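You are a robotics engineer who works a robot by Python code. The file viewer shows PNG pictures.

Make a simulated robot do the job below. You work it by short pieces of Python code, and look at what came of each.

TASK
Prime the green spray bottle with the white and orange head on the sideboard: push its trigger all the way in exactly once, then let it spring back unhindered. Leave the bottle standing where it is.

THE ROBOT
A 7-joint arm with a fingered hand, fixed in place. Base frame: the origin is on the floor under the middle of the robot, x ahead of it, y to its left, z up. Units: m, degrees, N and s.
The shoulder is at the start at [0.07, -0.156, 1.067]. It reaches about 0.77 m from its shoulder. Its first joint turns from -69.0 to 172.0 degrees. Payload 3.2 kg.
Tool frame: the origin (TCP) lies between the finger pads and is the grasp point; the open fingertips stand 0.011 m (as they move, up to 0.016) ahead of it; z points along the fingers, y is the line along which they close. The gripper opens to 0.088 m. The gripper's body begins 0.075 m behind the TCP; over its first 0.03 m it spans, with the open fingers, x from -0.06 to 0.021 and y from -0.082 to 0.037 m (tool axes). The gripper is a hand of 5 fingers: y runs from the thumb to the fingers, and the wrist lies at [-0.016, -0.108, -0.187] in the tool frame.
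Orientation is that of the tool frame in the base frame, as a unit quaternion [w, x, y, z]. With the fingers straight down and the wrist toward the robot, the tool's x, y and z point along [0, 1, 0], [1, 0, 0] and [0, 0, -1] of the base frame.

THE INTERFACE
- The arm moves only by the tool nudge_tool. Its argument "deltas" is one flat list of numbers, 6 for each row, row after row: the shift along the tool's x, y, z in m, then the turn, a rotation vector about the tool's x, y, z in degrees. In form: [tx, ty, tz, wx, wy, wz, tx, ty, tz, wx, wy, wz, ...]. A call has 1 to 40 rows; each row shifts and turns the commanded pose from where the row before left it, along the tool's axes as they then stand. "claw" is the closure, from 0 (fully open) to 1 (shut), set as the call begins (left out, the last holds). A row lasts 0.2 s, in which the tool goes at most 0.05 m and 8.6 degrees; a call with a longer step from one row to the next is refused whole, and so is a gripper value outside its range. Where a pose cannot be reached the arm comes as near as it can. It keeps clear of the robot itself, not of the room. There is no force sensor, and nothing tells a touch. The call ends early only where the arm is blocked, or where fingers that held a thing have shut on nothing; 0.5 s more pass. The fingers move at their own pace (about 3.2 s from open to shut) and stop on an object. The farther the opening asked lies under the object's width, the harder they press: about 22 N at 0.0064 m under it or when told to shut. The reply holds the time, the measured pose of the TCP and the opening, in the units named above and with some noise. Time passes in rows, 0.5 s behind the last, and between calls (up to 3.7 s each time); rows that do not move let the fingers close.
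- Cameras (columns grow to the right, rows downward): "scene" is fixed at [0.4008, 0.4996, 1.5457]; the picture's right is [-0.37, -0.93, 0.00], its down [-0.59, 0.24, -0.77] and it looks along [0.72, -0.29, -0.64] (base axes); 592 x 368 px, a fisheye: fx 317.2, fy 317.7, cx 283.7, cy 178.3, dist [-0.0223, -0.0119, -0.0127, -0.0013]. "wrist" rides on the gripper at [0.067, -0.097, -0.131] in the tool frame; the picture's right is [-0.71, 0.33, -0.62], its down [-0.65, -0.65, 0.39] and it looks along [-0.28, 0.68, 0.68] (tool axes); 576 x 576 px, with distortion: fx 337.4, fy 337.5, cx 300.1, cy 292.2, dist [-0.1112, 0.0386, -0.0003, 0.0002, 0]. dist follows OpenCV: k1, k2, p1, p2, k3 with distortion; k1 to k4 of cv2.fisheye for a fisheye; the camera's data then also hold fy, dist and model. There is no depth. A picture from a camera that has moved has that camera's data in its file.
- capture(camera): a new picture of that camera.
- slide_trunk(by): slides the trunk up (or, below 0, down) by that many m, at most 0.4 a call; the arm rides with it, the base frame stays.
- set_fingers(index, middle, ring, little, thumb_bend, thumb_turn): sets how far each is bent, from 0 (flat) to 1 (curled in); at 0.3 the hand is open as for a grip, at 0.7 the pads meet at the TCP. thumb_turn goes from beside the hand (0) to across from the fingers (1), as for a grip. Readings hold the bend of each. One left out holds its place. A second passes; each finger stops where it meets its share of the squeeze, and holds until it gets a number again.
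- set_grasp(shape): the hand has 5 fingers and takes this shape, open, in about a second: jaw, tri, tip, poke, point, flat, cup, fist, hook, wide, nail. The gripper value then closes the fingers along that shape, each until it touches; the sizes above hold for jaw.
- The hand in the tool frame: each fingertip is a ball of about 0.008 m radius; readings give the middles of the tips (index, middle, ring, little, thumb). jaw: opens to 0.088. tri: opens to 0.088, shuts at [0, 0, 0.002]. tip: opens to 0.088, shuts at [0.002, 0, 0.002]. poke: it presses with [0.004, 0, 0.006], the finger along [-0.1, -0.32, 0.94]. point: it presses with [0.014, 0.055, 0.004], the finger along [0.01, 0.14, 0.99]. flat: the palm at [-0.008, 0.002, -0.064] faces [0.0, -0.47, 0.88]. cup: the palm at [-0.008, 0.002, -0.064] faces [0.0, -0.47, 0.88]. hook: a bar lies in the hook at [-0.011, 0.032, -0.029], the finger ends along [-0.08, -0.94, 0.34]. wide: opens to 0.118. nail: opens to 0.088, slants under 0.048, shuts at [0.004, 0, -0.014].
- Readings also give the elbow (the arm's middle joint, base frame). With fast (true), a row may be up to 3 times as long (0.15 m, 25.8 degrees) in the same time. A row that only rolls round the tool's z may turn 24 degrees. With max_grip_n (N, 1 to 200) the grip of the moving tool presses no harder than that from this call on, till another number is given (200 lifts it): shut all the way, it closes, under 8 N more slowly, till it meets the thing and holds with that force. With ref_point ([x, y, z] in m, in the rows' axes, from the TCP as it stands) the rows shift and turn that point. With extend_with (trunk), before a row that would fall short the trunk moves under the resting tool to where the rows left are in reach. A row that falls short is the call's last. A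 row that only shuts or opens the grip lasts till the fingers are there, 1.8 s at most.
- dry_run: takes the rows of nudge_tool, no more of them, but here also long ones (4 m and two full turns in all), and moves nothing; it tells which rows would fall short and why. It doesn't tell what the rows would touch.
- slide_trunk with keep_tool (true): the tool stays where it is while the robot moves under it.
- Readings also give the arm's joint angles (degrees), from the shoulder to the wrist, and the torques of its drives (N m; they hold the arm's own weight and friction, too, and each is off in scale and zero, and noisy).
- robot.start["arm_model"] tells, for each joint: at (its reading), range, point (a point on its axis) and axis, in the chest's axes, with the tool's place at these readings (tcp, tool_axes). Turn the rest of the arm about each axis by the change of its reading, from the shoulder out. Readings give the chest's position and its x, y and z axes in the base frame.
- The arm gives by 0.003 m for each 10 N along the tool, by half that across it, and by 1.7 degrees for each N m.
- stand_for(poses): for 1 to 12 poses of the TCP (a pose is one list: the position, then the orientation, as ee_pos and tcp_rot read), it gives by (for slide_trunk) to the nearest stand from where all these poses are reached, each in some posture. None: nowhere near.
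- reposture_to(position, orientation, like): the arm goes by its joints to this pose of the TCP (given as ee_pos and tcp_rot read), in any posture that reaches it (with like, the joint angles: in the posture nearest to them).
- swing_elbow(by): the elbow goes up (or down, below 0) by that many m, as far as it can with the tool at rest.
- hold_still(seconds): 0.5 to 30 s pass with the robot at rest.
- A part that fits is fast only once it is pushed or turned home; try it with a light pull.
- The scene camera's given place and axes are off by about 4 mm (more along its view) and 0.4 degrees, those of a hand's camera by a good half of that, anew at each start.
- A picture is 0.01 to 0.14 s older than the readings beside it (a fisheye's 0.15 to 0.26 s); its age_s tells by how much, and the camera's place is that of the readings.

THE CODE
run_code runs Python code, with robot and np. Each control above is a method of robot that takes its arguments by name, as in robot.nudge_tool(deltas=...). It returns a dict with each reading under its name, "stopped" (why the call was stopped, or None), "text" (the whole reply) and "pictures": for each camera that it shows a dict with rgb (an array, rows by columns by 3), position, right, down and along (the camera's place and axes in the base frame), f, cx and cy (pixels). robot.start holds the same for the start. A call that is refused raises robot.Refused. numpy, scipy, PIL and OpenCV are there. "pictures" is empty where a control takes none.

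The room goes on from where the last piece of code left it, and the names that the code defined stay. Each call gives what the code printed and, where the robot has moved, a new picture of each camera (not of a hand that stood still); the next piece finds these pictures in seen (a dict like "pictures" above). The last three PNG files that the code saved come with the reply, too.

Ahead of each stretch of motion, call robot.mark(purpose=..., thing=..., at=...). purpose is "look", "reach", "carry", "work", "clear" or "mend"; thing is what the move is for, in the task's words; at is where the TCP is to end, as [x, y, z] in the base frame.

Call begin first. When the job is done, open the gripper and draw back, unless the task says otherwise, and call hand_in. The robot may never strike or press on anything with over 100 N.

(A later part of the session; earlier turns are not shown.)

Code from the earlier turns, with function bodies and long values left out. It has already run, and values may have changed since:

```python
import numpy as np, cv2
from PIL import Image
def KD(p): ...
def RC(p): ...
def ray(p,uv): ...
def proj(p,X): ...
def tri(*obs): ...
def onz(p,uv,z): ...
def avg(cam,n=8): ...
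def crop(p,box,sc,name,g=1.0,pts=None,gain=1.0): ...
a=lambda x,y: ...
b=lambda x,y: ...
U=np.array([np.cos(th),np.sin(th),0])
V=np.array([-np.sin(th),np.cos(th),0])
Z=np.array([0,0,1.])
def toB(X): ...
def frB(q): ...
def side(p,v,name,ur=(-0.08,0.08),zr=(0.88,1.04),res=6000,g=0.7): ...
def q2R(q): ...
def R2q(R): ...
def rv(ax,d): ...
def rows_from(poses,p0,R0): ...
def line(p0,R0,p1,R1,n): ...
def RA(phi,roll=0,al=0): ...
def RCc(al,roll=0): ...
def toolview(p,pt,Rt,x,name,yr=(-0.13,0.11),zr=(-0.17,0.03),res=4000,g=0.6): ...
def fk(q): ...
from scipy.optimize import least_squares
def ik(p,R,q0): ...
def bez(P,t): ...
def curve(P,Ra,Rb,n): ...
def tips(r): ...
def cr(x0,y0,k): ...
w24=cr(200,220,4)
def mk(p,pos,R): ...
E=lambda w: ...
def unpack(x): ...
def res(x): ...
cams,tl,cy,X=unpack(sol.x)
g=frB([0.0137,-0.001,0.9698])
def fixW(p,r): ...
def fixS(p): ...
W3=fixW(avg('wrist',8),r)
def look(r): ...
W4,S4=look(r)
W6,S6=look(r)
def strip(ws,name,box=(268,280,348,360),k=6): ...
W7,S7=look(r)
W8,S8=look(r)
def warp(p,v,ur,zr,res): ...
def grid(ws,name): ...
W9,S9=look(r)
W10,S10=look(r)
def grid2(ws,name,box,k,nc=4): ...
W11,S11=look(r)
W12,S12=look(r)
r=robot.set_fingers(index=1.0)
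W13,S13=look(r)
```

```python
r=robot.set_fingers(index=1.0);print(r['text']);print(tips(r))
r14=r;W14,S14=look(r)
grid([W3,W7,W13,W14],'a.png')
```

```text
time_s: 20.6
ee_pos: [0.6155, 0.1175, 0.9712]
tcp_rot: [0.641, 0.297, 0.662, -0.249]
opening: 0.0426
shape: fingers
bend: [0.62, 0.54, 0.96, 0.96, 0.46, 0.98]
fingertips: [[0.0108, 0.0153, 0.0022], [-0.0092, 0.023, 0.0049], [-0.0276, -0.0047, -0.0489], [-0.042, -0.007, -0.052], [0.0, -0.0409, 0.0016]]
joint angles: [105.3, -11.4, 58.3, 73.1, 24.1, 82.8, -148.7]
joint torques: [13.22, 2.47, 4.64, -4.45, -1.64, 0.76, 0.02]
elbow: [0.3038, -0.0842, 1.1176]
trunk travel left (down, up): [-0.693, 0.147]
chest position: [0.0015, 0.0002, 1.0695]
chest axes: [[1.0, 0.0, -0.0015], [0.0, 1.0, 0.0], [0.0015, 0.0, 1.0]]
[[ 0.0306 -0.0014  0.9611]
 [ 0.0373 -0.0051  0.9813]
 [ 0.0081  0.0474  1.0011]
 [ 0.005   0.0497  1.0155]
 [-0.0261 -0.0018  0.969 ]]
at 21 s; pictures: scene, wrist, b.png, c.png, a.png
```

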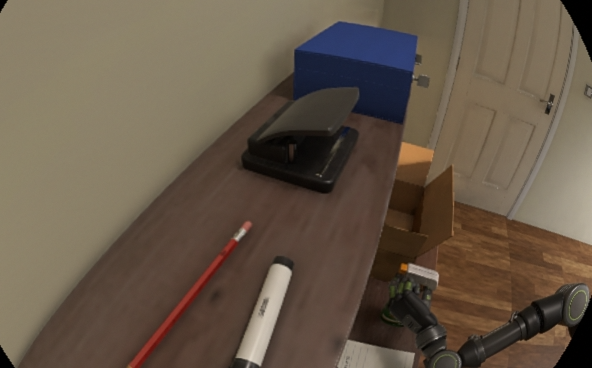

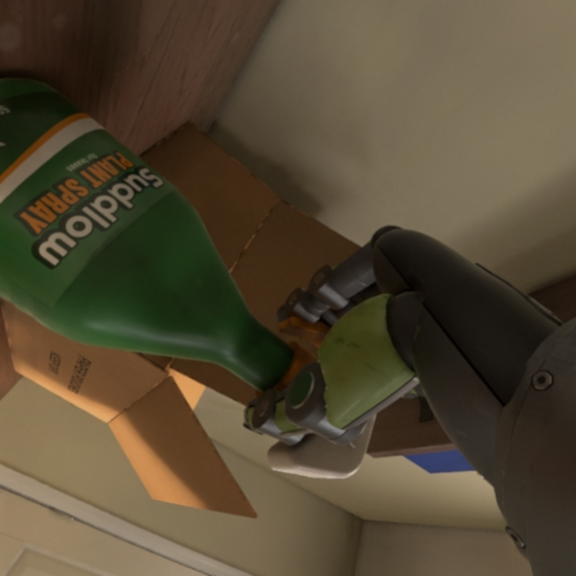

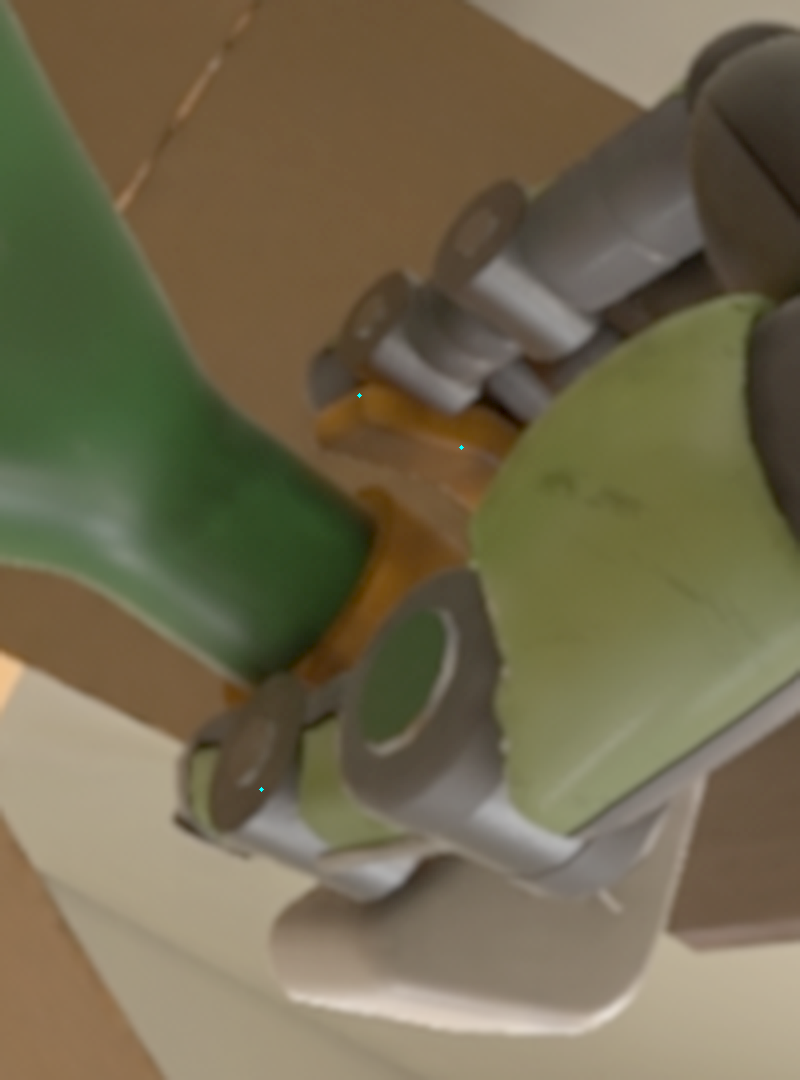

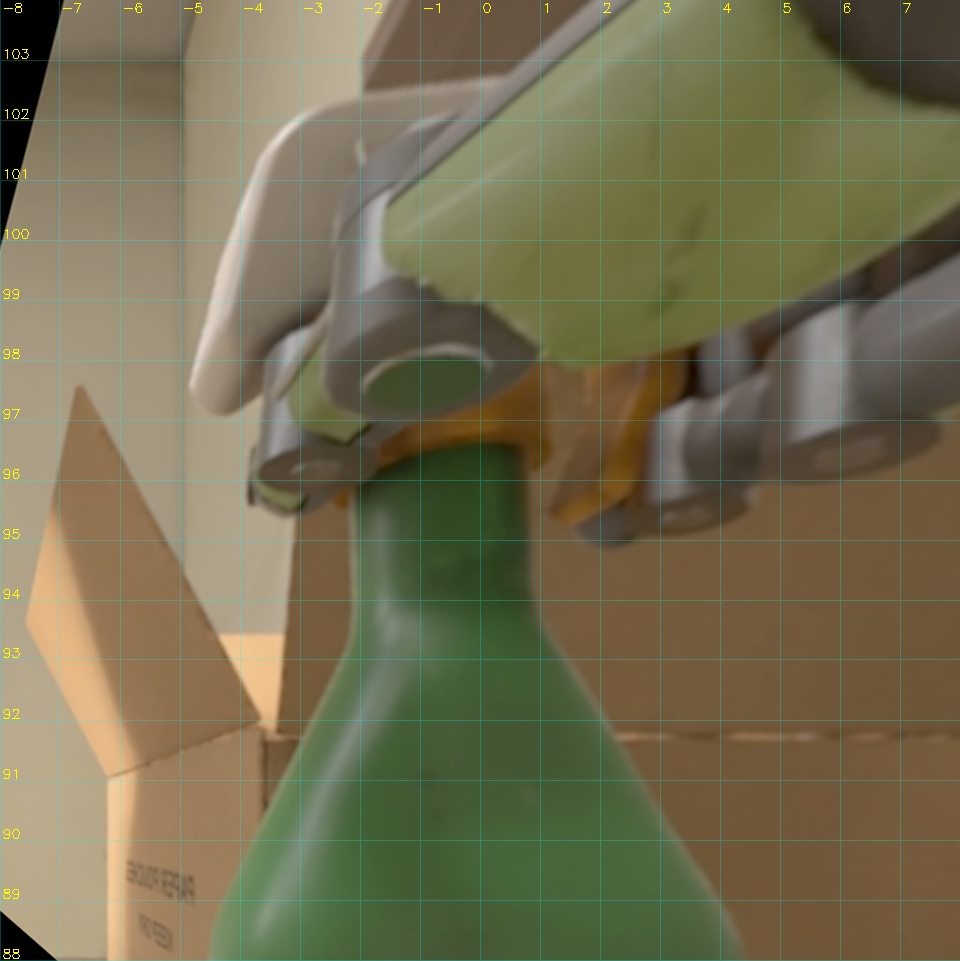

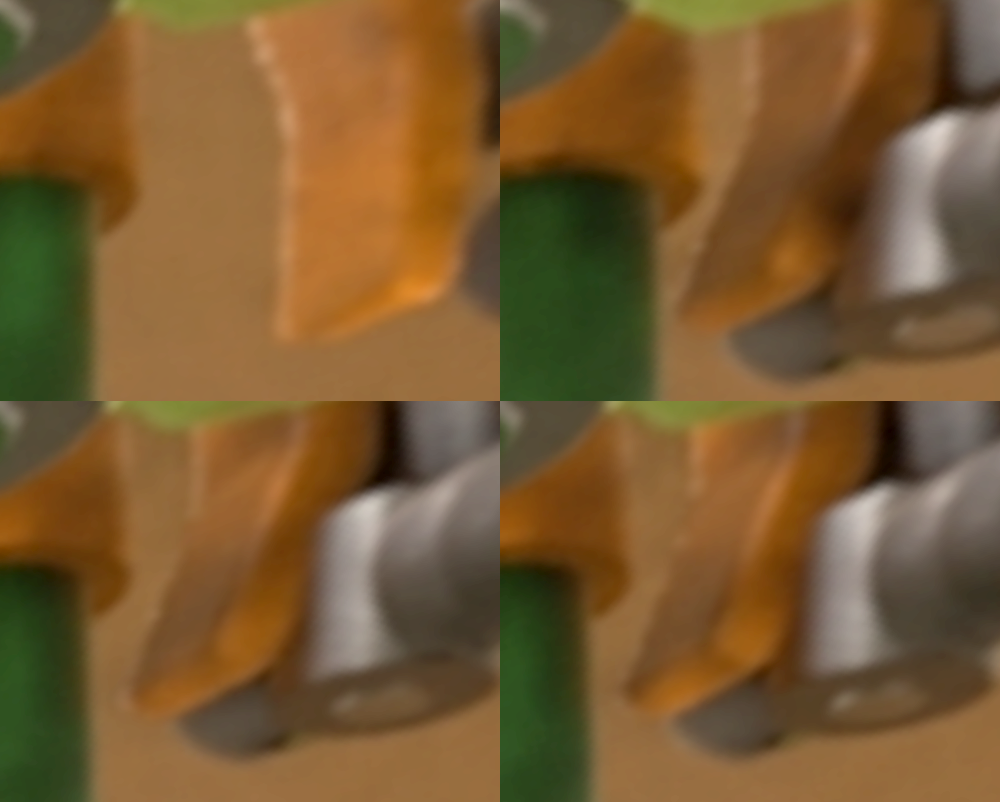

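```python
from scipy.ndimage import map_coordinates, gaussian_filter1d
FR={3:W3,4:W4,6:W6,7:W7,8:W8,9:W9,10:W10,11:W11,12:W12,13:W13,14:W14}
gray=lambda w:cv2.cvtColor(w['rgb'],cv2.COLOR_RGB2GRAY)
def norm(w):
    a=w['rgb'][...,0].astype(np.float32);m=cv2.GaussianBlur(a,(0,0),8);return np.clip(128+90*(a-m)/(m+10),0,255).astype(np.uint8)
mask=np.zeros((576,576),np.uint8);cv2.fillPoly(mask,[np.array([(14,215),(95,158),(140,182),(52,268)])],255)
lp=cv2.goodFeaturesToTrack(norm(W3),80,0.03,6,mask=mask)
def onell(uv,a=0.044,b=0.027):
    o,d=ray(W3,uv);o=toB(o)-[cy[0],cy[1],0];d=np.array([d@U,d@V,d@Z])
    A=(d[0]/a)**2+(d[1]/b)**2;B=2*(o[0]*d[0]/a**2+o[1]*d[1]/b**2);C=(o[0]/a)**2+(o[1]/b)**2-1
    t=(-B-np.sqrt(max(B*B-4*A*C,0)))/2/A;return o+t*d+[cy[0],cy[1],0]
LP=np.array([onell(q[0]) for q in lp])
def onv(uv,v,p=W3):
    o,d=ray(p,uv);return toB(o+d*(v-toB(o)[1])/(d@V))
def onsil(uv):
    o,d=ray(W3,uv);C=frB([cy[0],cy[1],0]);t=((C-o)[:2]@d[:2])/(d[:2]@d[:2]);return toB(o+d*t)
def prof(w,uv,n,f,L=5):
    t=np.arange(-L,L+.01,.1);tg=np.array([-n[1],n[0]]);a=f(w['rgb'].astype(float))
    v=np.mean([map_coordinates(a,[uv[1]+t*n[1]+k*tg[1],uv[0]+t*n[0]+k*tg[0]],order=1) for k in(-2,-1,0,1,2)],0);return t,v
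def edge(w,uv,n,f,L=5):
    t,v=prof(w,uv,n,f,L);d=np.abs(gaussian_filter1d(v,8,order=1));return np.array(uv)+n*t[np.argmax(d)]
fg=lambda a:a[...,0]-a[...,1];fl=lambda a:a.sum(-1)
nv=lambda x,y:np.array([x,y])/np.hypot(x,y)
ED=[(w24(250,420),nv(.55,-.83),fg,None),(w24(320,470),nv(.55,-.83),fg,None),(w24(130,602),nv(-.5,.85),fg,None),(w24(200,645),nv(-.5,.85),fg,None),
(w24(50,115),nv(.86,-.5),fg,None),(w24(160,305),nv(.86,-.5),fg,None),((130,350),nv(-.1,1),fg,None),((190,358),nv(-.1,1),fg,None),((40,326),nv(-.6,.8),fg,None),((120,150),nv(.66,-.75),fg,None),((55,97),nv(.66,-.75),fg,None),
(w24(360,1003),nv(-.15,1),fl,-0.009),(w24(420,1011),nv(-.15,1),fl,-0.009),(w24(278,940),nv(-1,0),fl,-0.009),(w24(540,1011),nv(.05,1),fl,0.012),(w24(650,940),nv(.93,.35),fl,0.012),(w24(668,870),nv(.97,.2),fl,0.012)]
EP=[]
for uv,n,f,v in ED:
    e=edge(W3,uv,n,f);EP.append(onsil(e) if v is None else onv(e,v))
EP=np.array(EP);Cb=np.array([cy[0],cy[1],0.97])
def mv(P,x): return (np.atleast_2d(P)-Cb)@E(x[3:]).T+Cb+x[:3]/1e3
def pose(w):
    q,st,_=cv2.calcOpticalFlowPyrLK(norm(W3),norm(w),lp,None,winSize=(17,17),maxLevel=3);ok=st[:,0]==1;q=q[:,0]
    sh=np.median(q[ok]-lp[ok,0],0);ok&=np.linalg.norm(q-lp[:,0]-sh,axis=1)<5
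    pe=proj(W3,frB(EP))+sh*0.7;x=np.zeros(6)
    for L in(8,3):
        m=np.array([edge(w,pe[i],ED[i][1],ED[i][2],L) for i in range(len(ED))]);N=np.array([e[1] for e in ED])
        f=lambda x:np.r_[(proj(W3,frB(mv(LP[ok],x)))-q[ok]).ravel()/.5,((proj(W3,frB(mv(EP,x)))-m)*N).sum(1)/.25]
        so=least_squares(f,x,loss='soft_l1');x=so.x;pe=proj(W3,frB(mv(EP,x)))
    return x,np.sqrt(np.mean(so.fun**2)),ok.sum()
PO={}
for k,w in FR.items():
    PO[k],e,n=pose(w);print(k,PO[k].round(2),round(e,2),n)
def bwarp(k,v,ur=(0.01,0.05),zr=(0.95,0.99),res=10000,raw=False):
    us=np.arange(ur[0],ur[1]-1e-9,1/res);zs=np.arange(zr[1],zr[0]+1e-9,-1/res);uu,zz=np.meshgrid(us,zs)
    m=proj(W3,frB(mv(np.stack([uu,0*uu+v,zz],-1).reshape(-1,3),PO[k]))).reshape(*uu.shape,2).astype(np.float32)
    a=cv2.remap(FR[k]['rgb'].astype(np.float32),m[...,0],m[...,1],cv2.INTER_CUBIC)
    a=a/FR[k]['rgb'][250:265,255:275].reshape(-1,3).mean(0)
    if raw: return a
    im=np.clip((a-0.35)*170,0,255).astype(np.uint8).copy();cv2.putText(im,str(k),(5,20),0,0.7,(255,255,0),2)
    for x in range(0,im.shape[1],50):
        for y in range(0,im.shape[0],50): cv2.circle(im,(x,y),1,(0,255,255),-1)
    return im
def bgrid(ks,name,v=-0.005,nc=3):
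    ims=[bwarp(k,v) for k in ks];Image.fromarray(np.vstack([np.hstack(ims[i:i+nc]) for i in range(0,len(ims),nc)])).save(name)
bgrid([3,6,7,12,13,14],'a.png')
```

```text
3 [ 0.    0.    0.    0.    0.01 -0.01] 0.03 54
4 [-0.17 -0.35  0.04 -0.02  0.02  0.11] 0.31 54
6 [-0.2   0.04  0.22  0.04 -0.11  0.36] 0.32 54
7 [ 5.09  0.67  0.19 -0.15 -0.3  -0.09] 1.01 54
8 [-0.75 -0.    0.33  0.11  0.57 -0.56] 0.34 54
9 [ 0.26 -0.54  0.82  0.29 -0.94  1.28] 0.51 54
10 [-1.33 -0.31  0.6   0.13 -1.63  1.41] 0.56 54
11 [-1.45 -0.08  0.6  -0.   -1.68  1.04] 0.33 54
12 [-1.68  0.22  1.02  0.16 -1.74  1.73] 0.59 54
13 [-1.35  0.56  0.83  0.06 -1.62  2.11] 0.55 54
14 [-1.35  0.61  0.86  0.07 -1.63  2.09] 0.61 54
at 21 s; pictures: a.png
```

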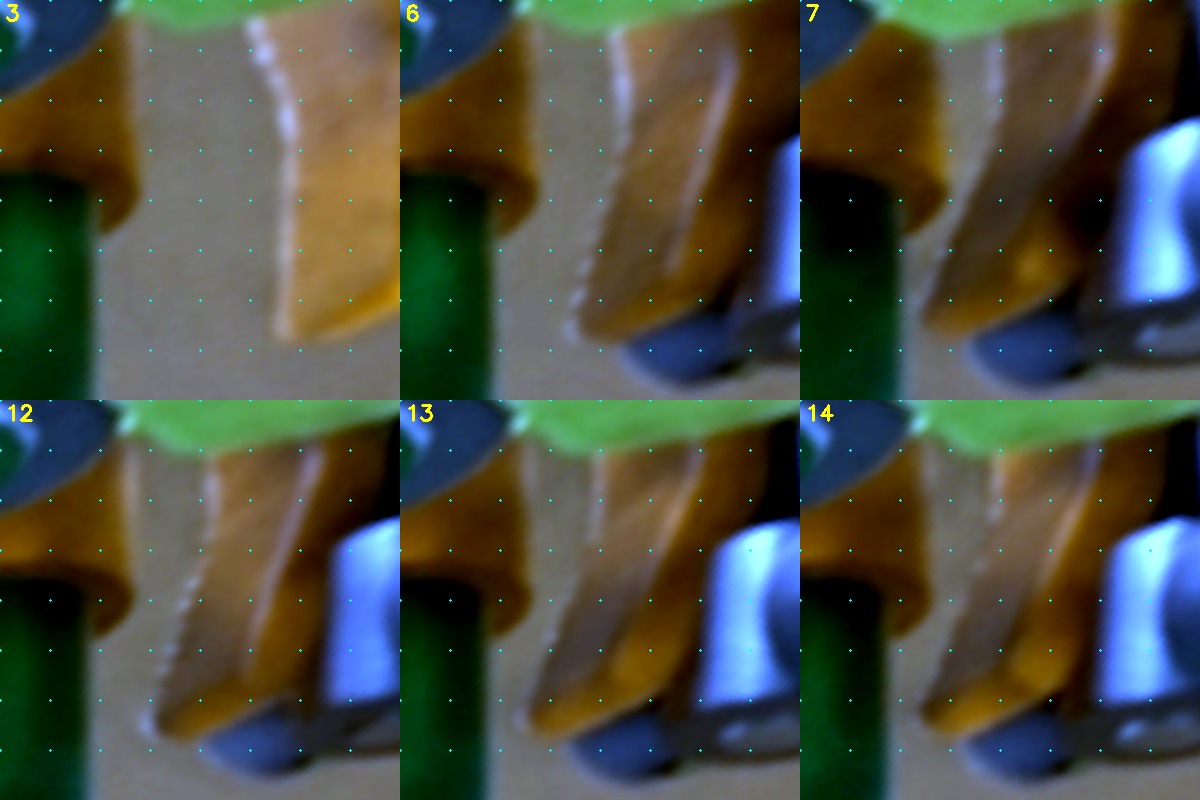

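```python
r=robot.set_fingers(middle=1.0);print(r['text']);print(tips(r))
r15=r;W15,S15=look(r);FR[15]=W15;PO[15],e,n=pose(W15);print(PO[15].round(2),e)
bgrid([3,8,7,13,14,15],'a.png')
```

```text
time_s: 21.5
ee_pos: [0.6155, 0.1175, 0.9714]
tcp_rot: [0.642, 0.297, 0.661, -0.249]
opening: 0.0426
shape: fingers
bend: [0.63, 0.55, 0.96, 0.96, 0.46, 0.98]
fingertips: [[0.01, 0.0148, 0.0022], [-0.0087, 0.0224, 0.0046], [-0.0276, -0.0047, -0.0489], [-0.042, -0.007, -0.052], [0.0, -0.0422, 0.0019]]
joint angles: [105.3, -11.4, 58.3, 73.1, 24.1, 82.8, -148.7]
joint torques: [12.91, 2.61, 4.67, -4.24, -1.49, 0.7, 0.04]
elbow: [0.3038, -0.0842, 1.1176]
trunk travel left (down, up): [-0.693, 0.147]
chest position: [0.0015, 0.0002, 1.0695]
chest axes: [[1.0, 0.0, -0.0014], [0.0, 1.0, 0.0], [0.0014, 0.0, 1.0]]
[[ 0.03   -0.0015  0.9621]
 [ 0.0367 -0.0047  0.981 ]
 [ 0.0081  0.0475  1.0012]
 [ 0.005   0.0498  1.0156]
 [-0.0274 -0.0021  0.9691]]
[-2.5   0.72  0.8   0.06 -2.    2.11] 0.5022121505822864
at 22 s; pictures: scene, wrist, b.png, c.png, a.png
```

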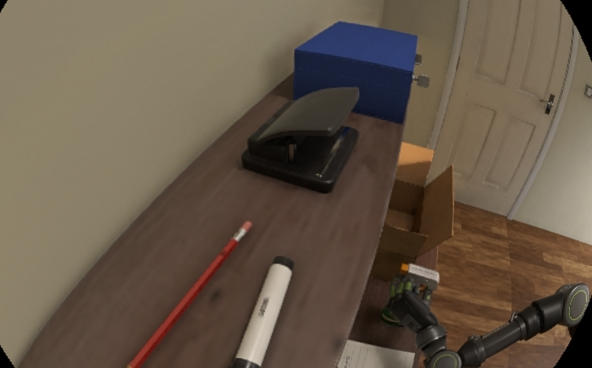

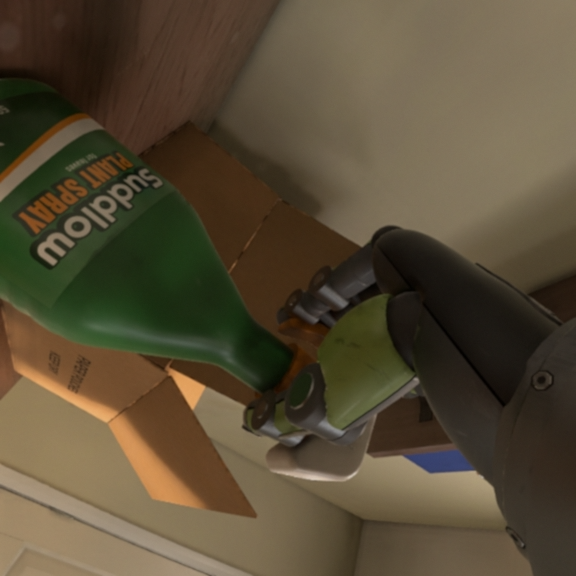

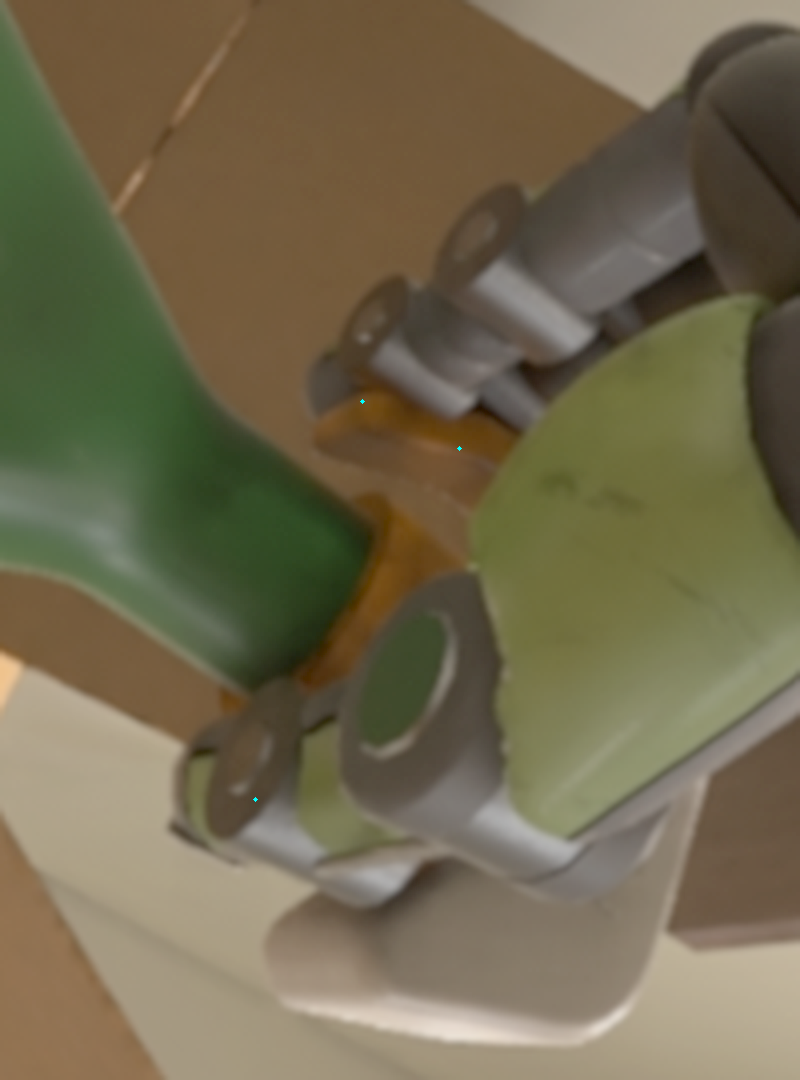

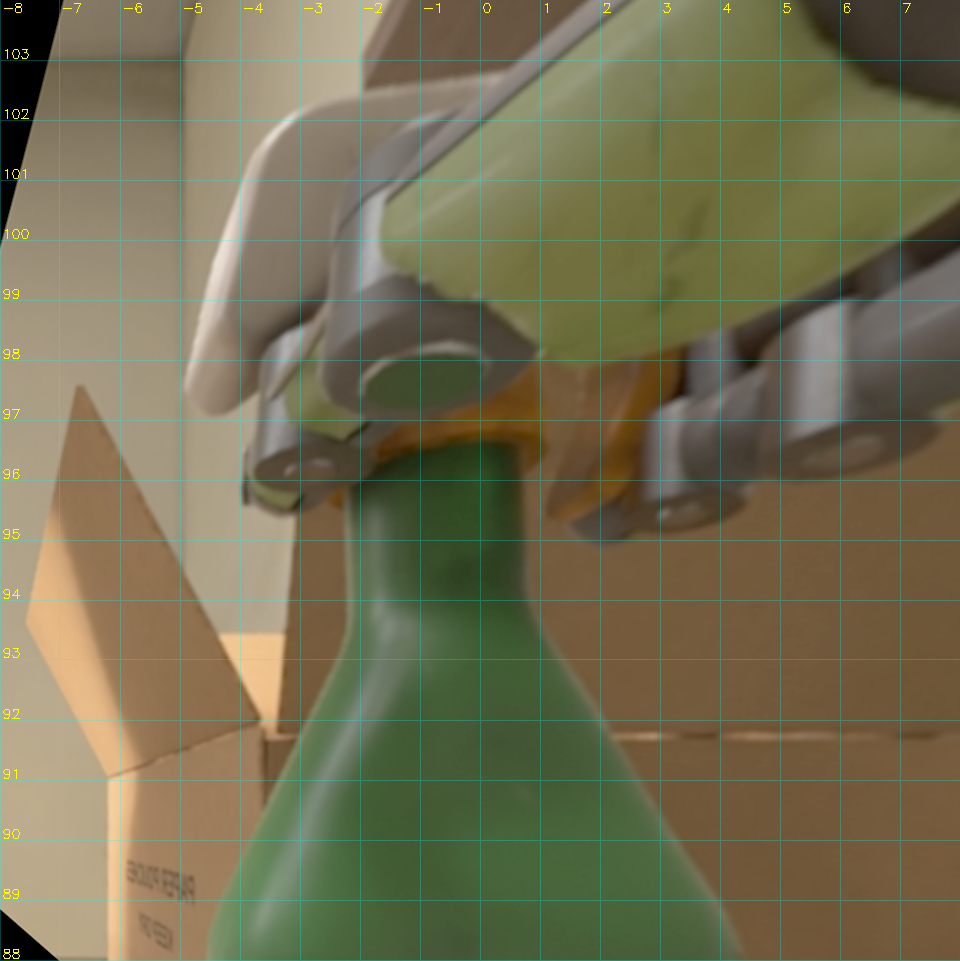

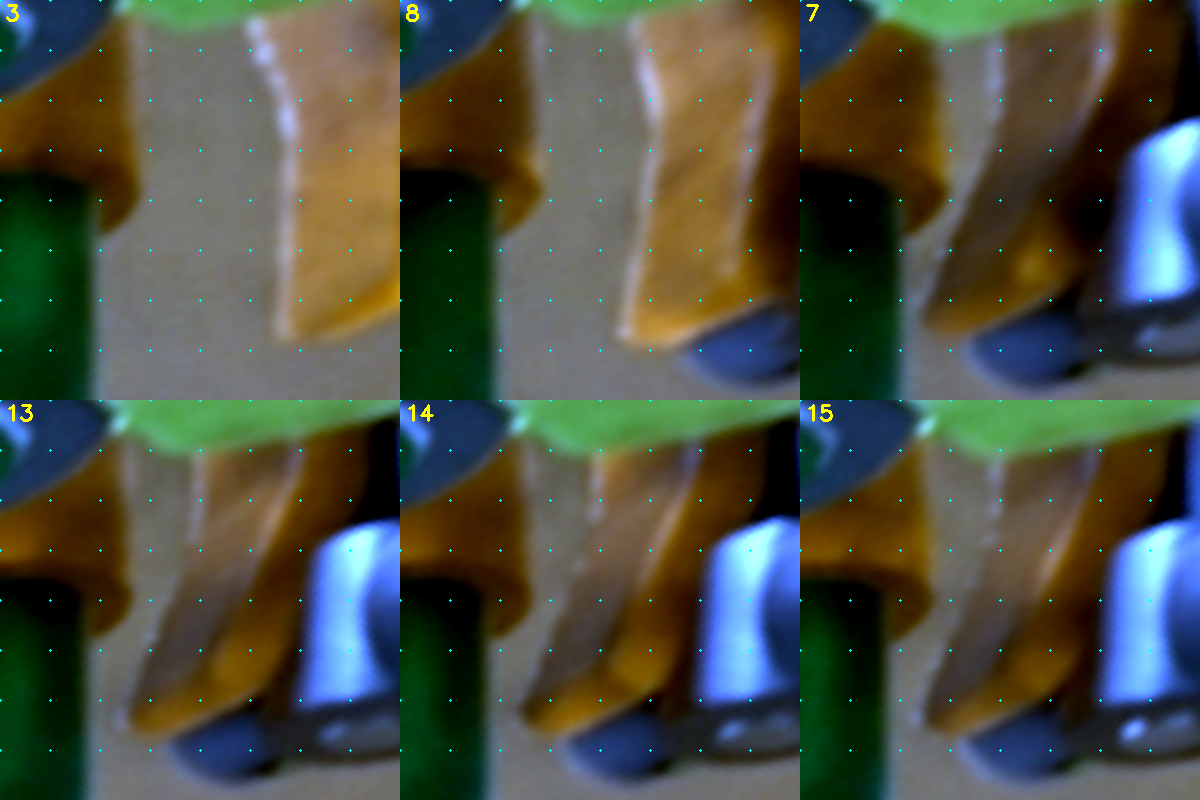

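```python
r=robot.set_fingers(index=1.0);print(r['text']);print(tips(r))
r16=r;W16,S16=look(r);FR[16]=W16;PO[16],e,n=pose(W16);print(PO[16].round(2),e)
bgrid([3,7,13,14,15,16],'a.png')
```

```text
time_s: 22.4
ee_pos: [0.6154, 0.1176, 0.9714]
tcp_rot: [0.641, 0.297, 0.662, -0.249]
opening: 0.0426
shape: fingers
bend: [0.63, 0.55, 0.96, 0.96, 0.46, 0.98]
fingertips: [[0.01, 0.0148, 0.0022], [-0.0087, 0.0224, 0.0046], [-0.0276, -0.0047, -0.0489], [-0.042, -0.007, -0.052], [0.0, -0.0422, 0.0019]]
joint angles: [105.3, -11.4, 58.3, 73.1, 24.1, 82.8, -148.7]
joint torques: [12.94, 2.63, 4.64, -4.14, -1.43, 0.68, 0.03]
elbow: [0.3038, -0.0842, 1.1176]
trunk travel left (down, up): [-0.693, 0.147]
chest position: [0.0014, 0.0002, 1.0695]
chest axes: [[1.0, 0.0, -0.0014], [0.0, 1.0, 0.0], [0.0014, 0.0, 1.0]]
[[ 0.03   -0.0013  0.9621]
 [ 0.0367 -0.0046  0.981 ]
 [ 0.0081  0.0476  1.0013]
 [ 0.005   0.0499  1.0157]
 [-0.0274 -0.002   0.9691]]
[-2.51  0.72  0.82  0.05 -1.99  2.1 ] 0.5512303995307589
at 22 s; pictures: scene, wrist, b.png, c.png, a.png
```

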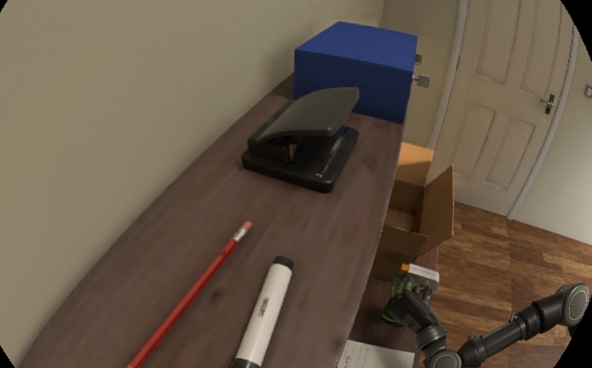

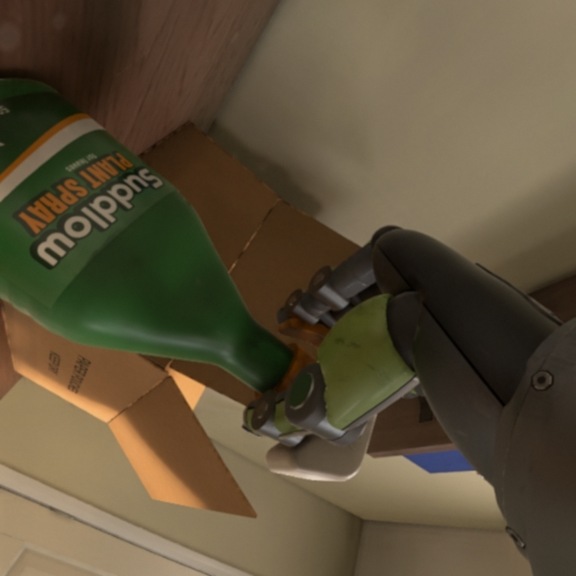

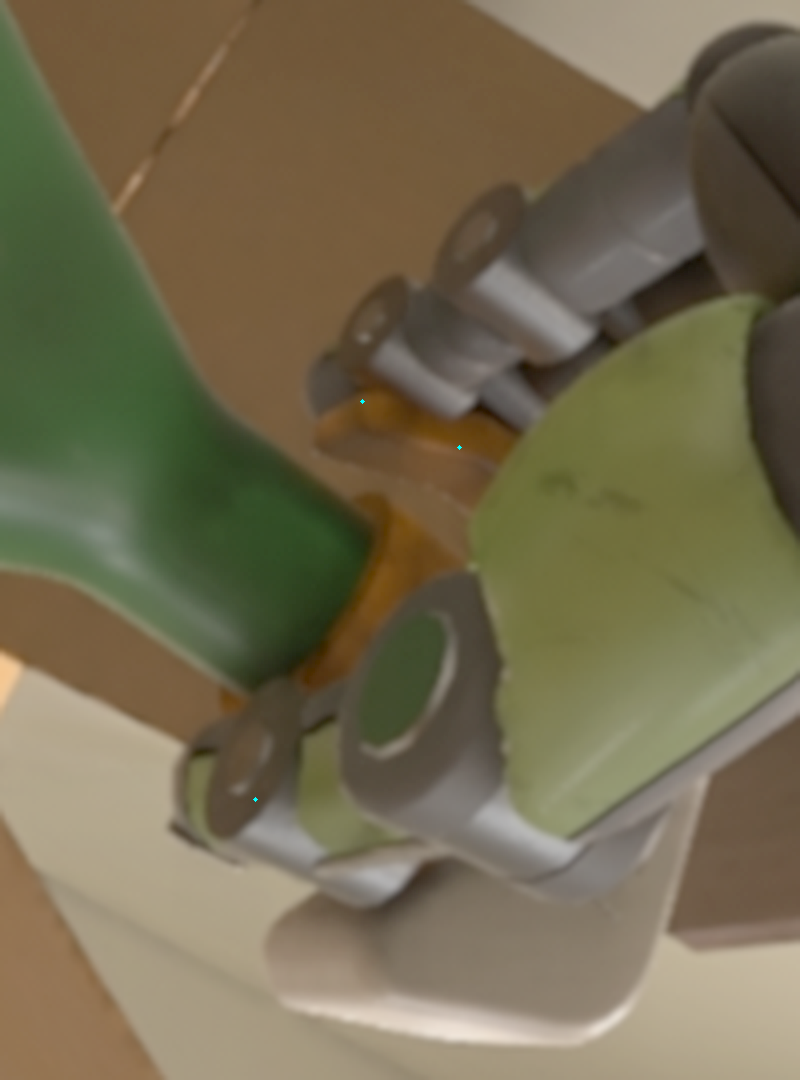

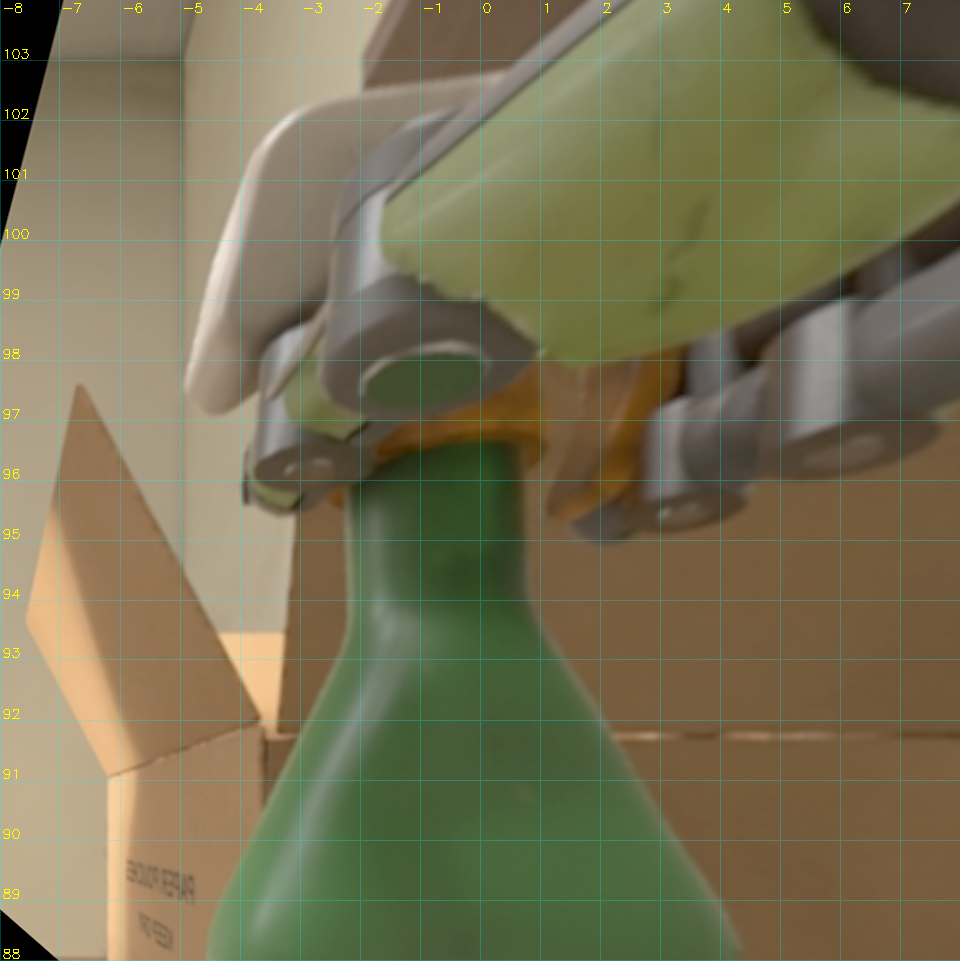

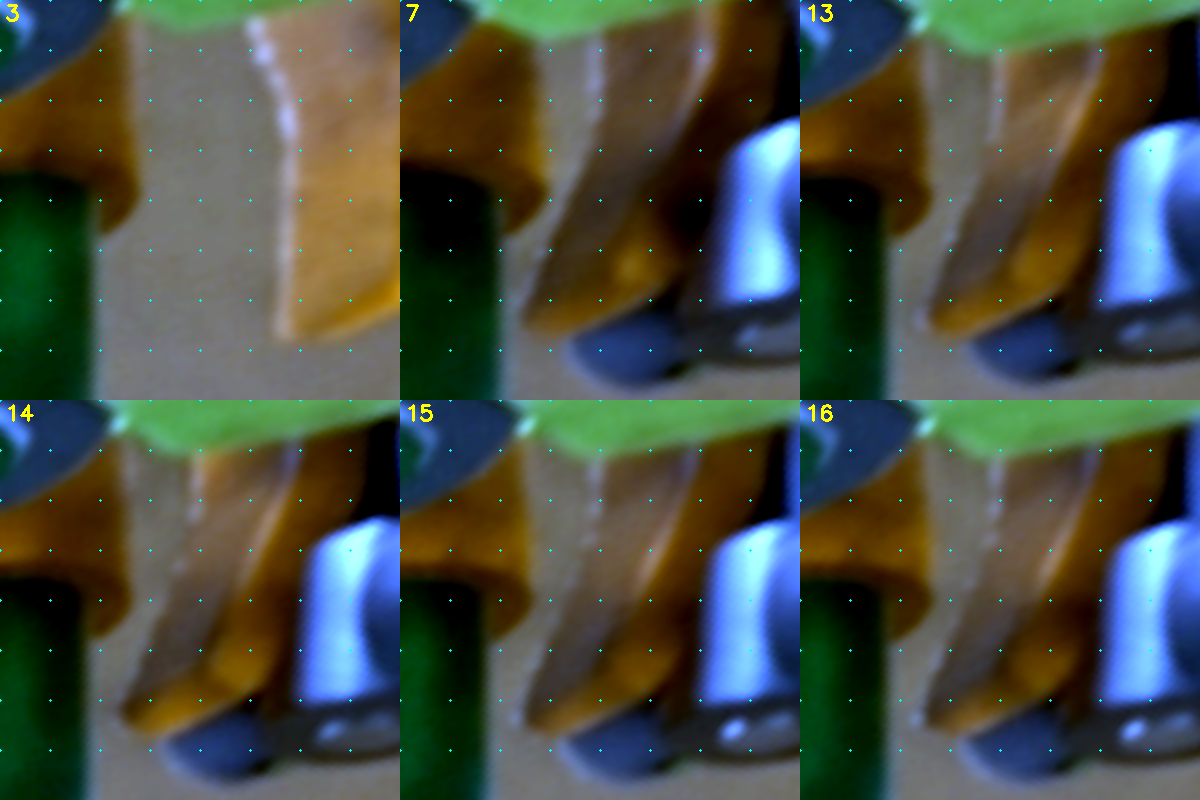

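```python
robot.mark(purpose='clear',thing='trigger of the green spray bottle',at=[float(x) for x in g])
r=robot.set_fingers(index=0.2,middle=0.2,thumb_bend=0.385);print(r['text']);print(tips(r))
r17=r;W17,S17=look(r);FR[17]=W17;PO[17],e,n=pose(W17);print(PO[17].round(2),e)
bgrid([3,16,17],'a.png')
```

```text
time_s: 23.7
ee_pos: [0.6153, 0.1178, 0.9718]
tcp_rot: [0.641, 0.299, 0.661, -0.249]
opening: 0.0733
shape: fingers
bend: [0.44, 0.21, 0.96, 0.96, 0.36, 0.99]
fingertips: [[0.0135, 0.0379, 0.0017], [-0.0101, 0.0624, 0.0009], [-0.0276, -0.0047, -0.0489], [-0.042, -0.007, -0.052], [-0.0006, -0.0489, 0.0024]]
joint angles: [105.3, -11.5, 58.3, 73.1, 24.0, 82.8, -148.7]
joint torques: [12.11, 3.0, 4.21, -3.57, -1.04, 0.59, 0.04]
elbow: [0.3038, -0.0842, 1.1176]
trunk travel left (down, up): [-0.693, 0.147]
chest position: [0.0012, 0.0003, 1.0695]
chest axes: [[1.0, 0.0, -0.0012], [0.0, 1.0, -0.0001], [0.0012, 0.0001, 1.0]]
[[ 0.0534 -0.0003  0.9603]
 [ 0.0765 -0.0007  0.9852]
 [ 0.0082  0.0478  1.0017]
 [ 0.0051  0.0501  1.0161]
 [-0.0341 -0.0022  0.9696]]
[ 3.25  0.13 -0.32 -0.07  0.    1.64] 0.49217193381623614
at 24 s; pictures: scene, wrist, b.png, c.png, a.png
```

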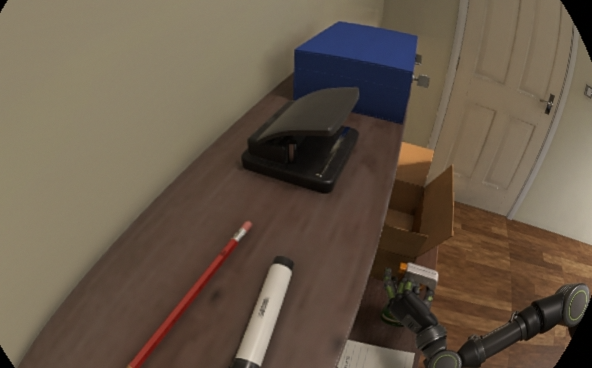

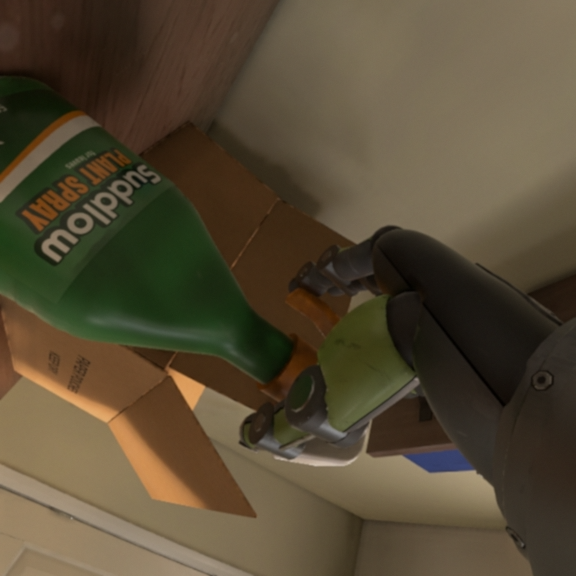

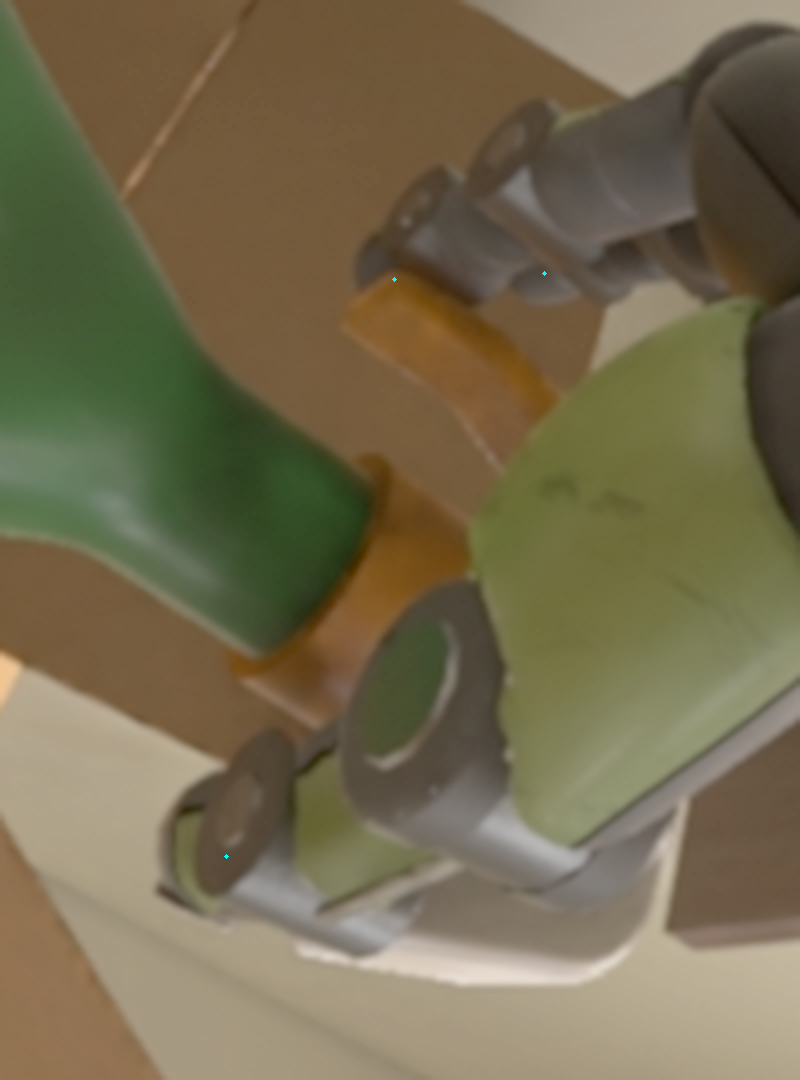

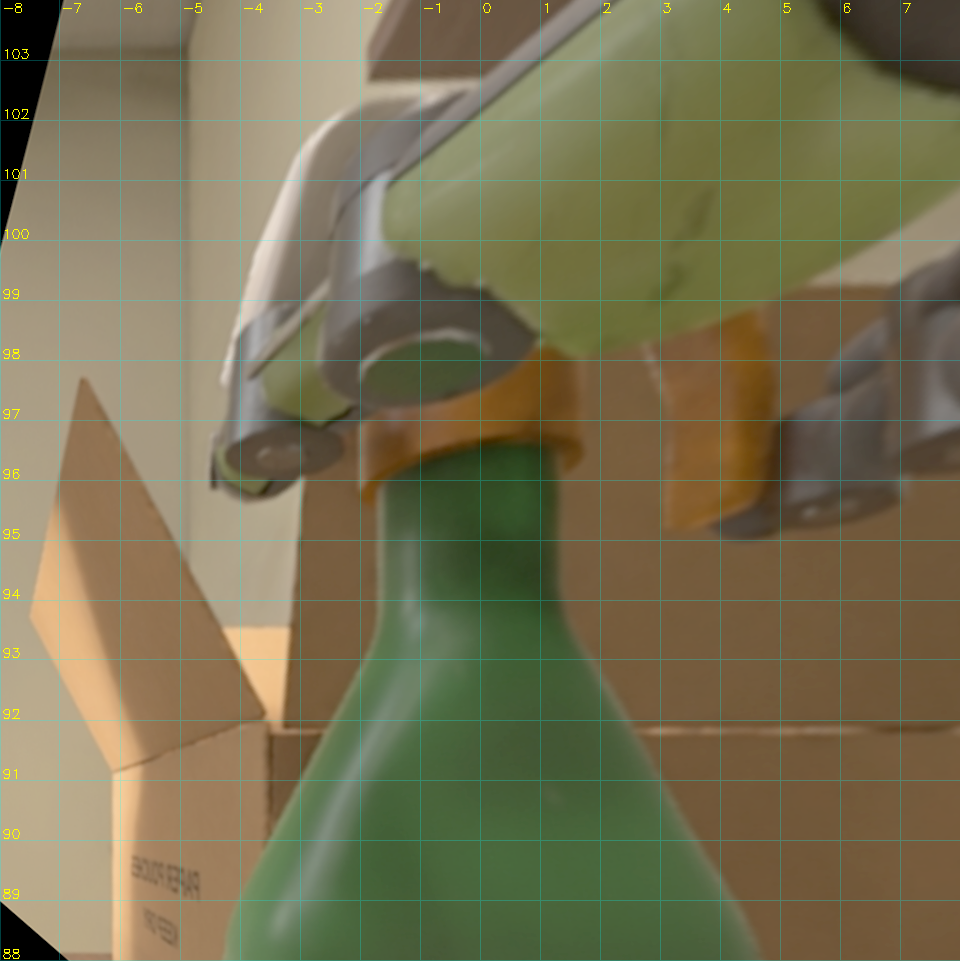

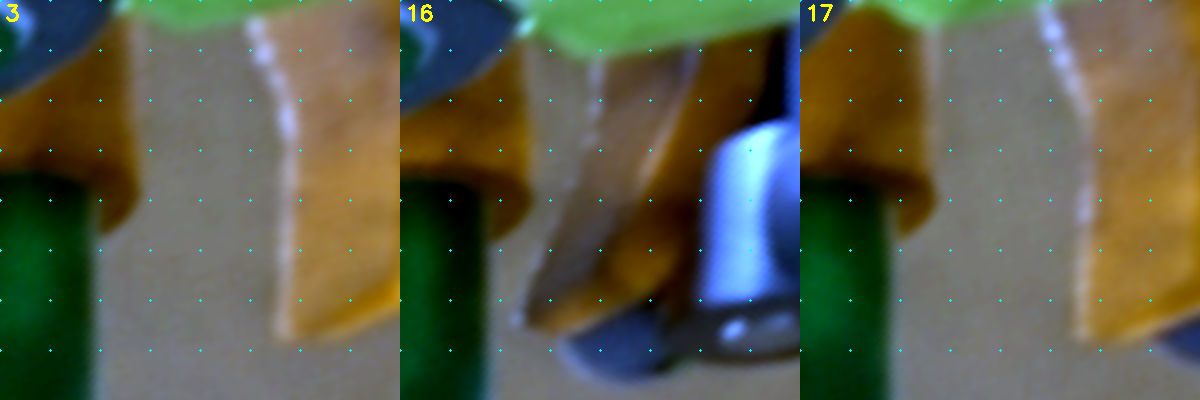

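```python
r=robot.set_fingers(index=0.2);print(r['text']);print(tips(r))
r18=r;W18,S18=look(r);FR[18]=W18;PO[18],e,n=pose(W18);print(PO[18].round(2),e)
bgrid([3,17,18],'c.png')
```

```text
time_s: 24.9
ee_pos: [0.6156, 0.1178, 0.9705]
tcp_rot: [0.641, 0.299, 0.661, -0.249]
opening: 0.0915
shape: fingers
bend: [0.2, 0.2, 0.96, 0.96, 0.39, 0.99]
fingertips: [[0.0103, 0.062, -0.0062], [-0.0099, 0.0662, -0.0019], [-0.0276, -0.0047, -0.0489], [-0.042, -0.007, -0.052], [-0.0008, -0.0438, 0.0022]]
joint angles: [105.3, -11.4, 58.3, 73.2, 24.0, 82.8, -148.7]
joint torques: [11.82, 2.48, 4.07, -3.61, -1.01, 0.5, 0.07]
elbow: [0.3038, -0.0842, 1.1176]
trunk travel left (down, up): [-0.693, 0.147]
chest position: [0.001, 0.0001, 1.0695]
chest axes: [[1.0, 0.0, -0.001], [0.0, 1.0, 0.0001], [0.001, -0.0001, 1.0]]
[[ 0.0774  0.0073  0.9639]
 [ 0.0805  0.0019  0.9841]
 [ 0.0084  0.0476  1.0004]
 [ 0.0053  0.0499  1.0148]
 [-0.0288 -0.0022  0.9688]]
[ 3.73 -0.04 -0.71  0.    0.02  1.84] 0.5080296266460146
at 25 s; pictures: scene, wrist, a.png, b.png, c.png
```

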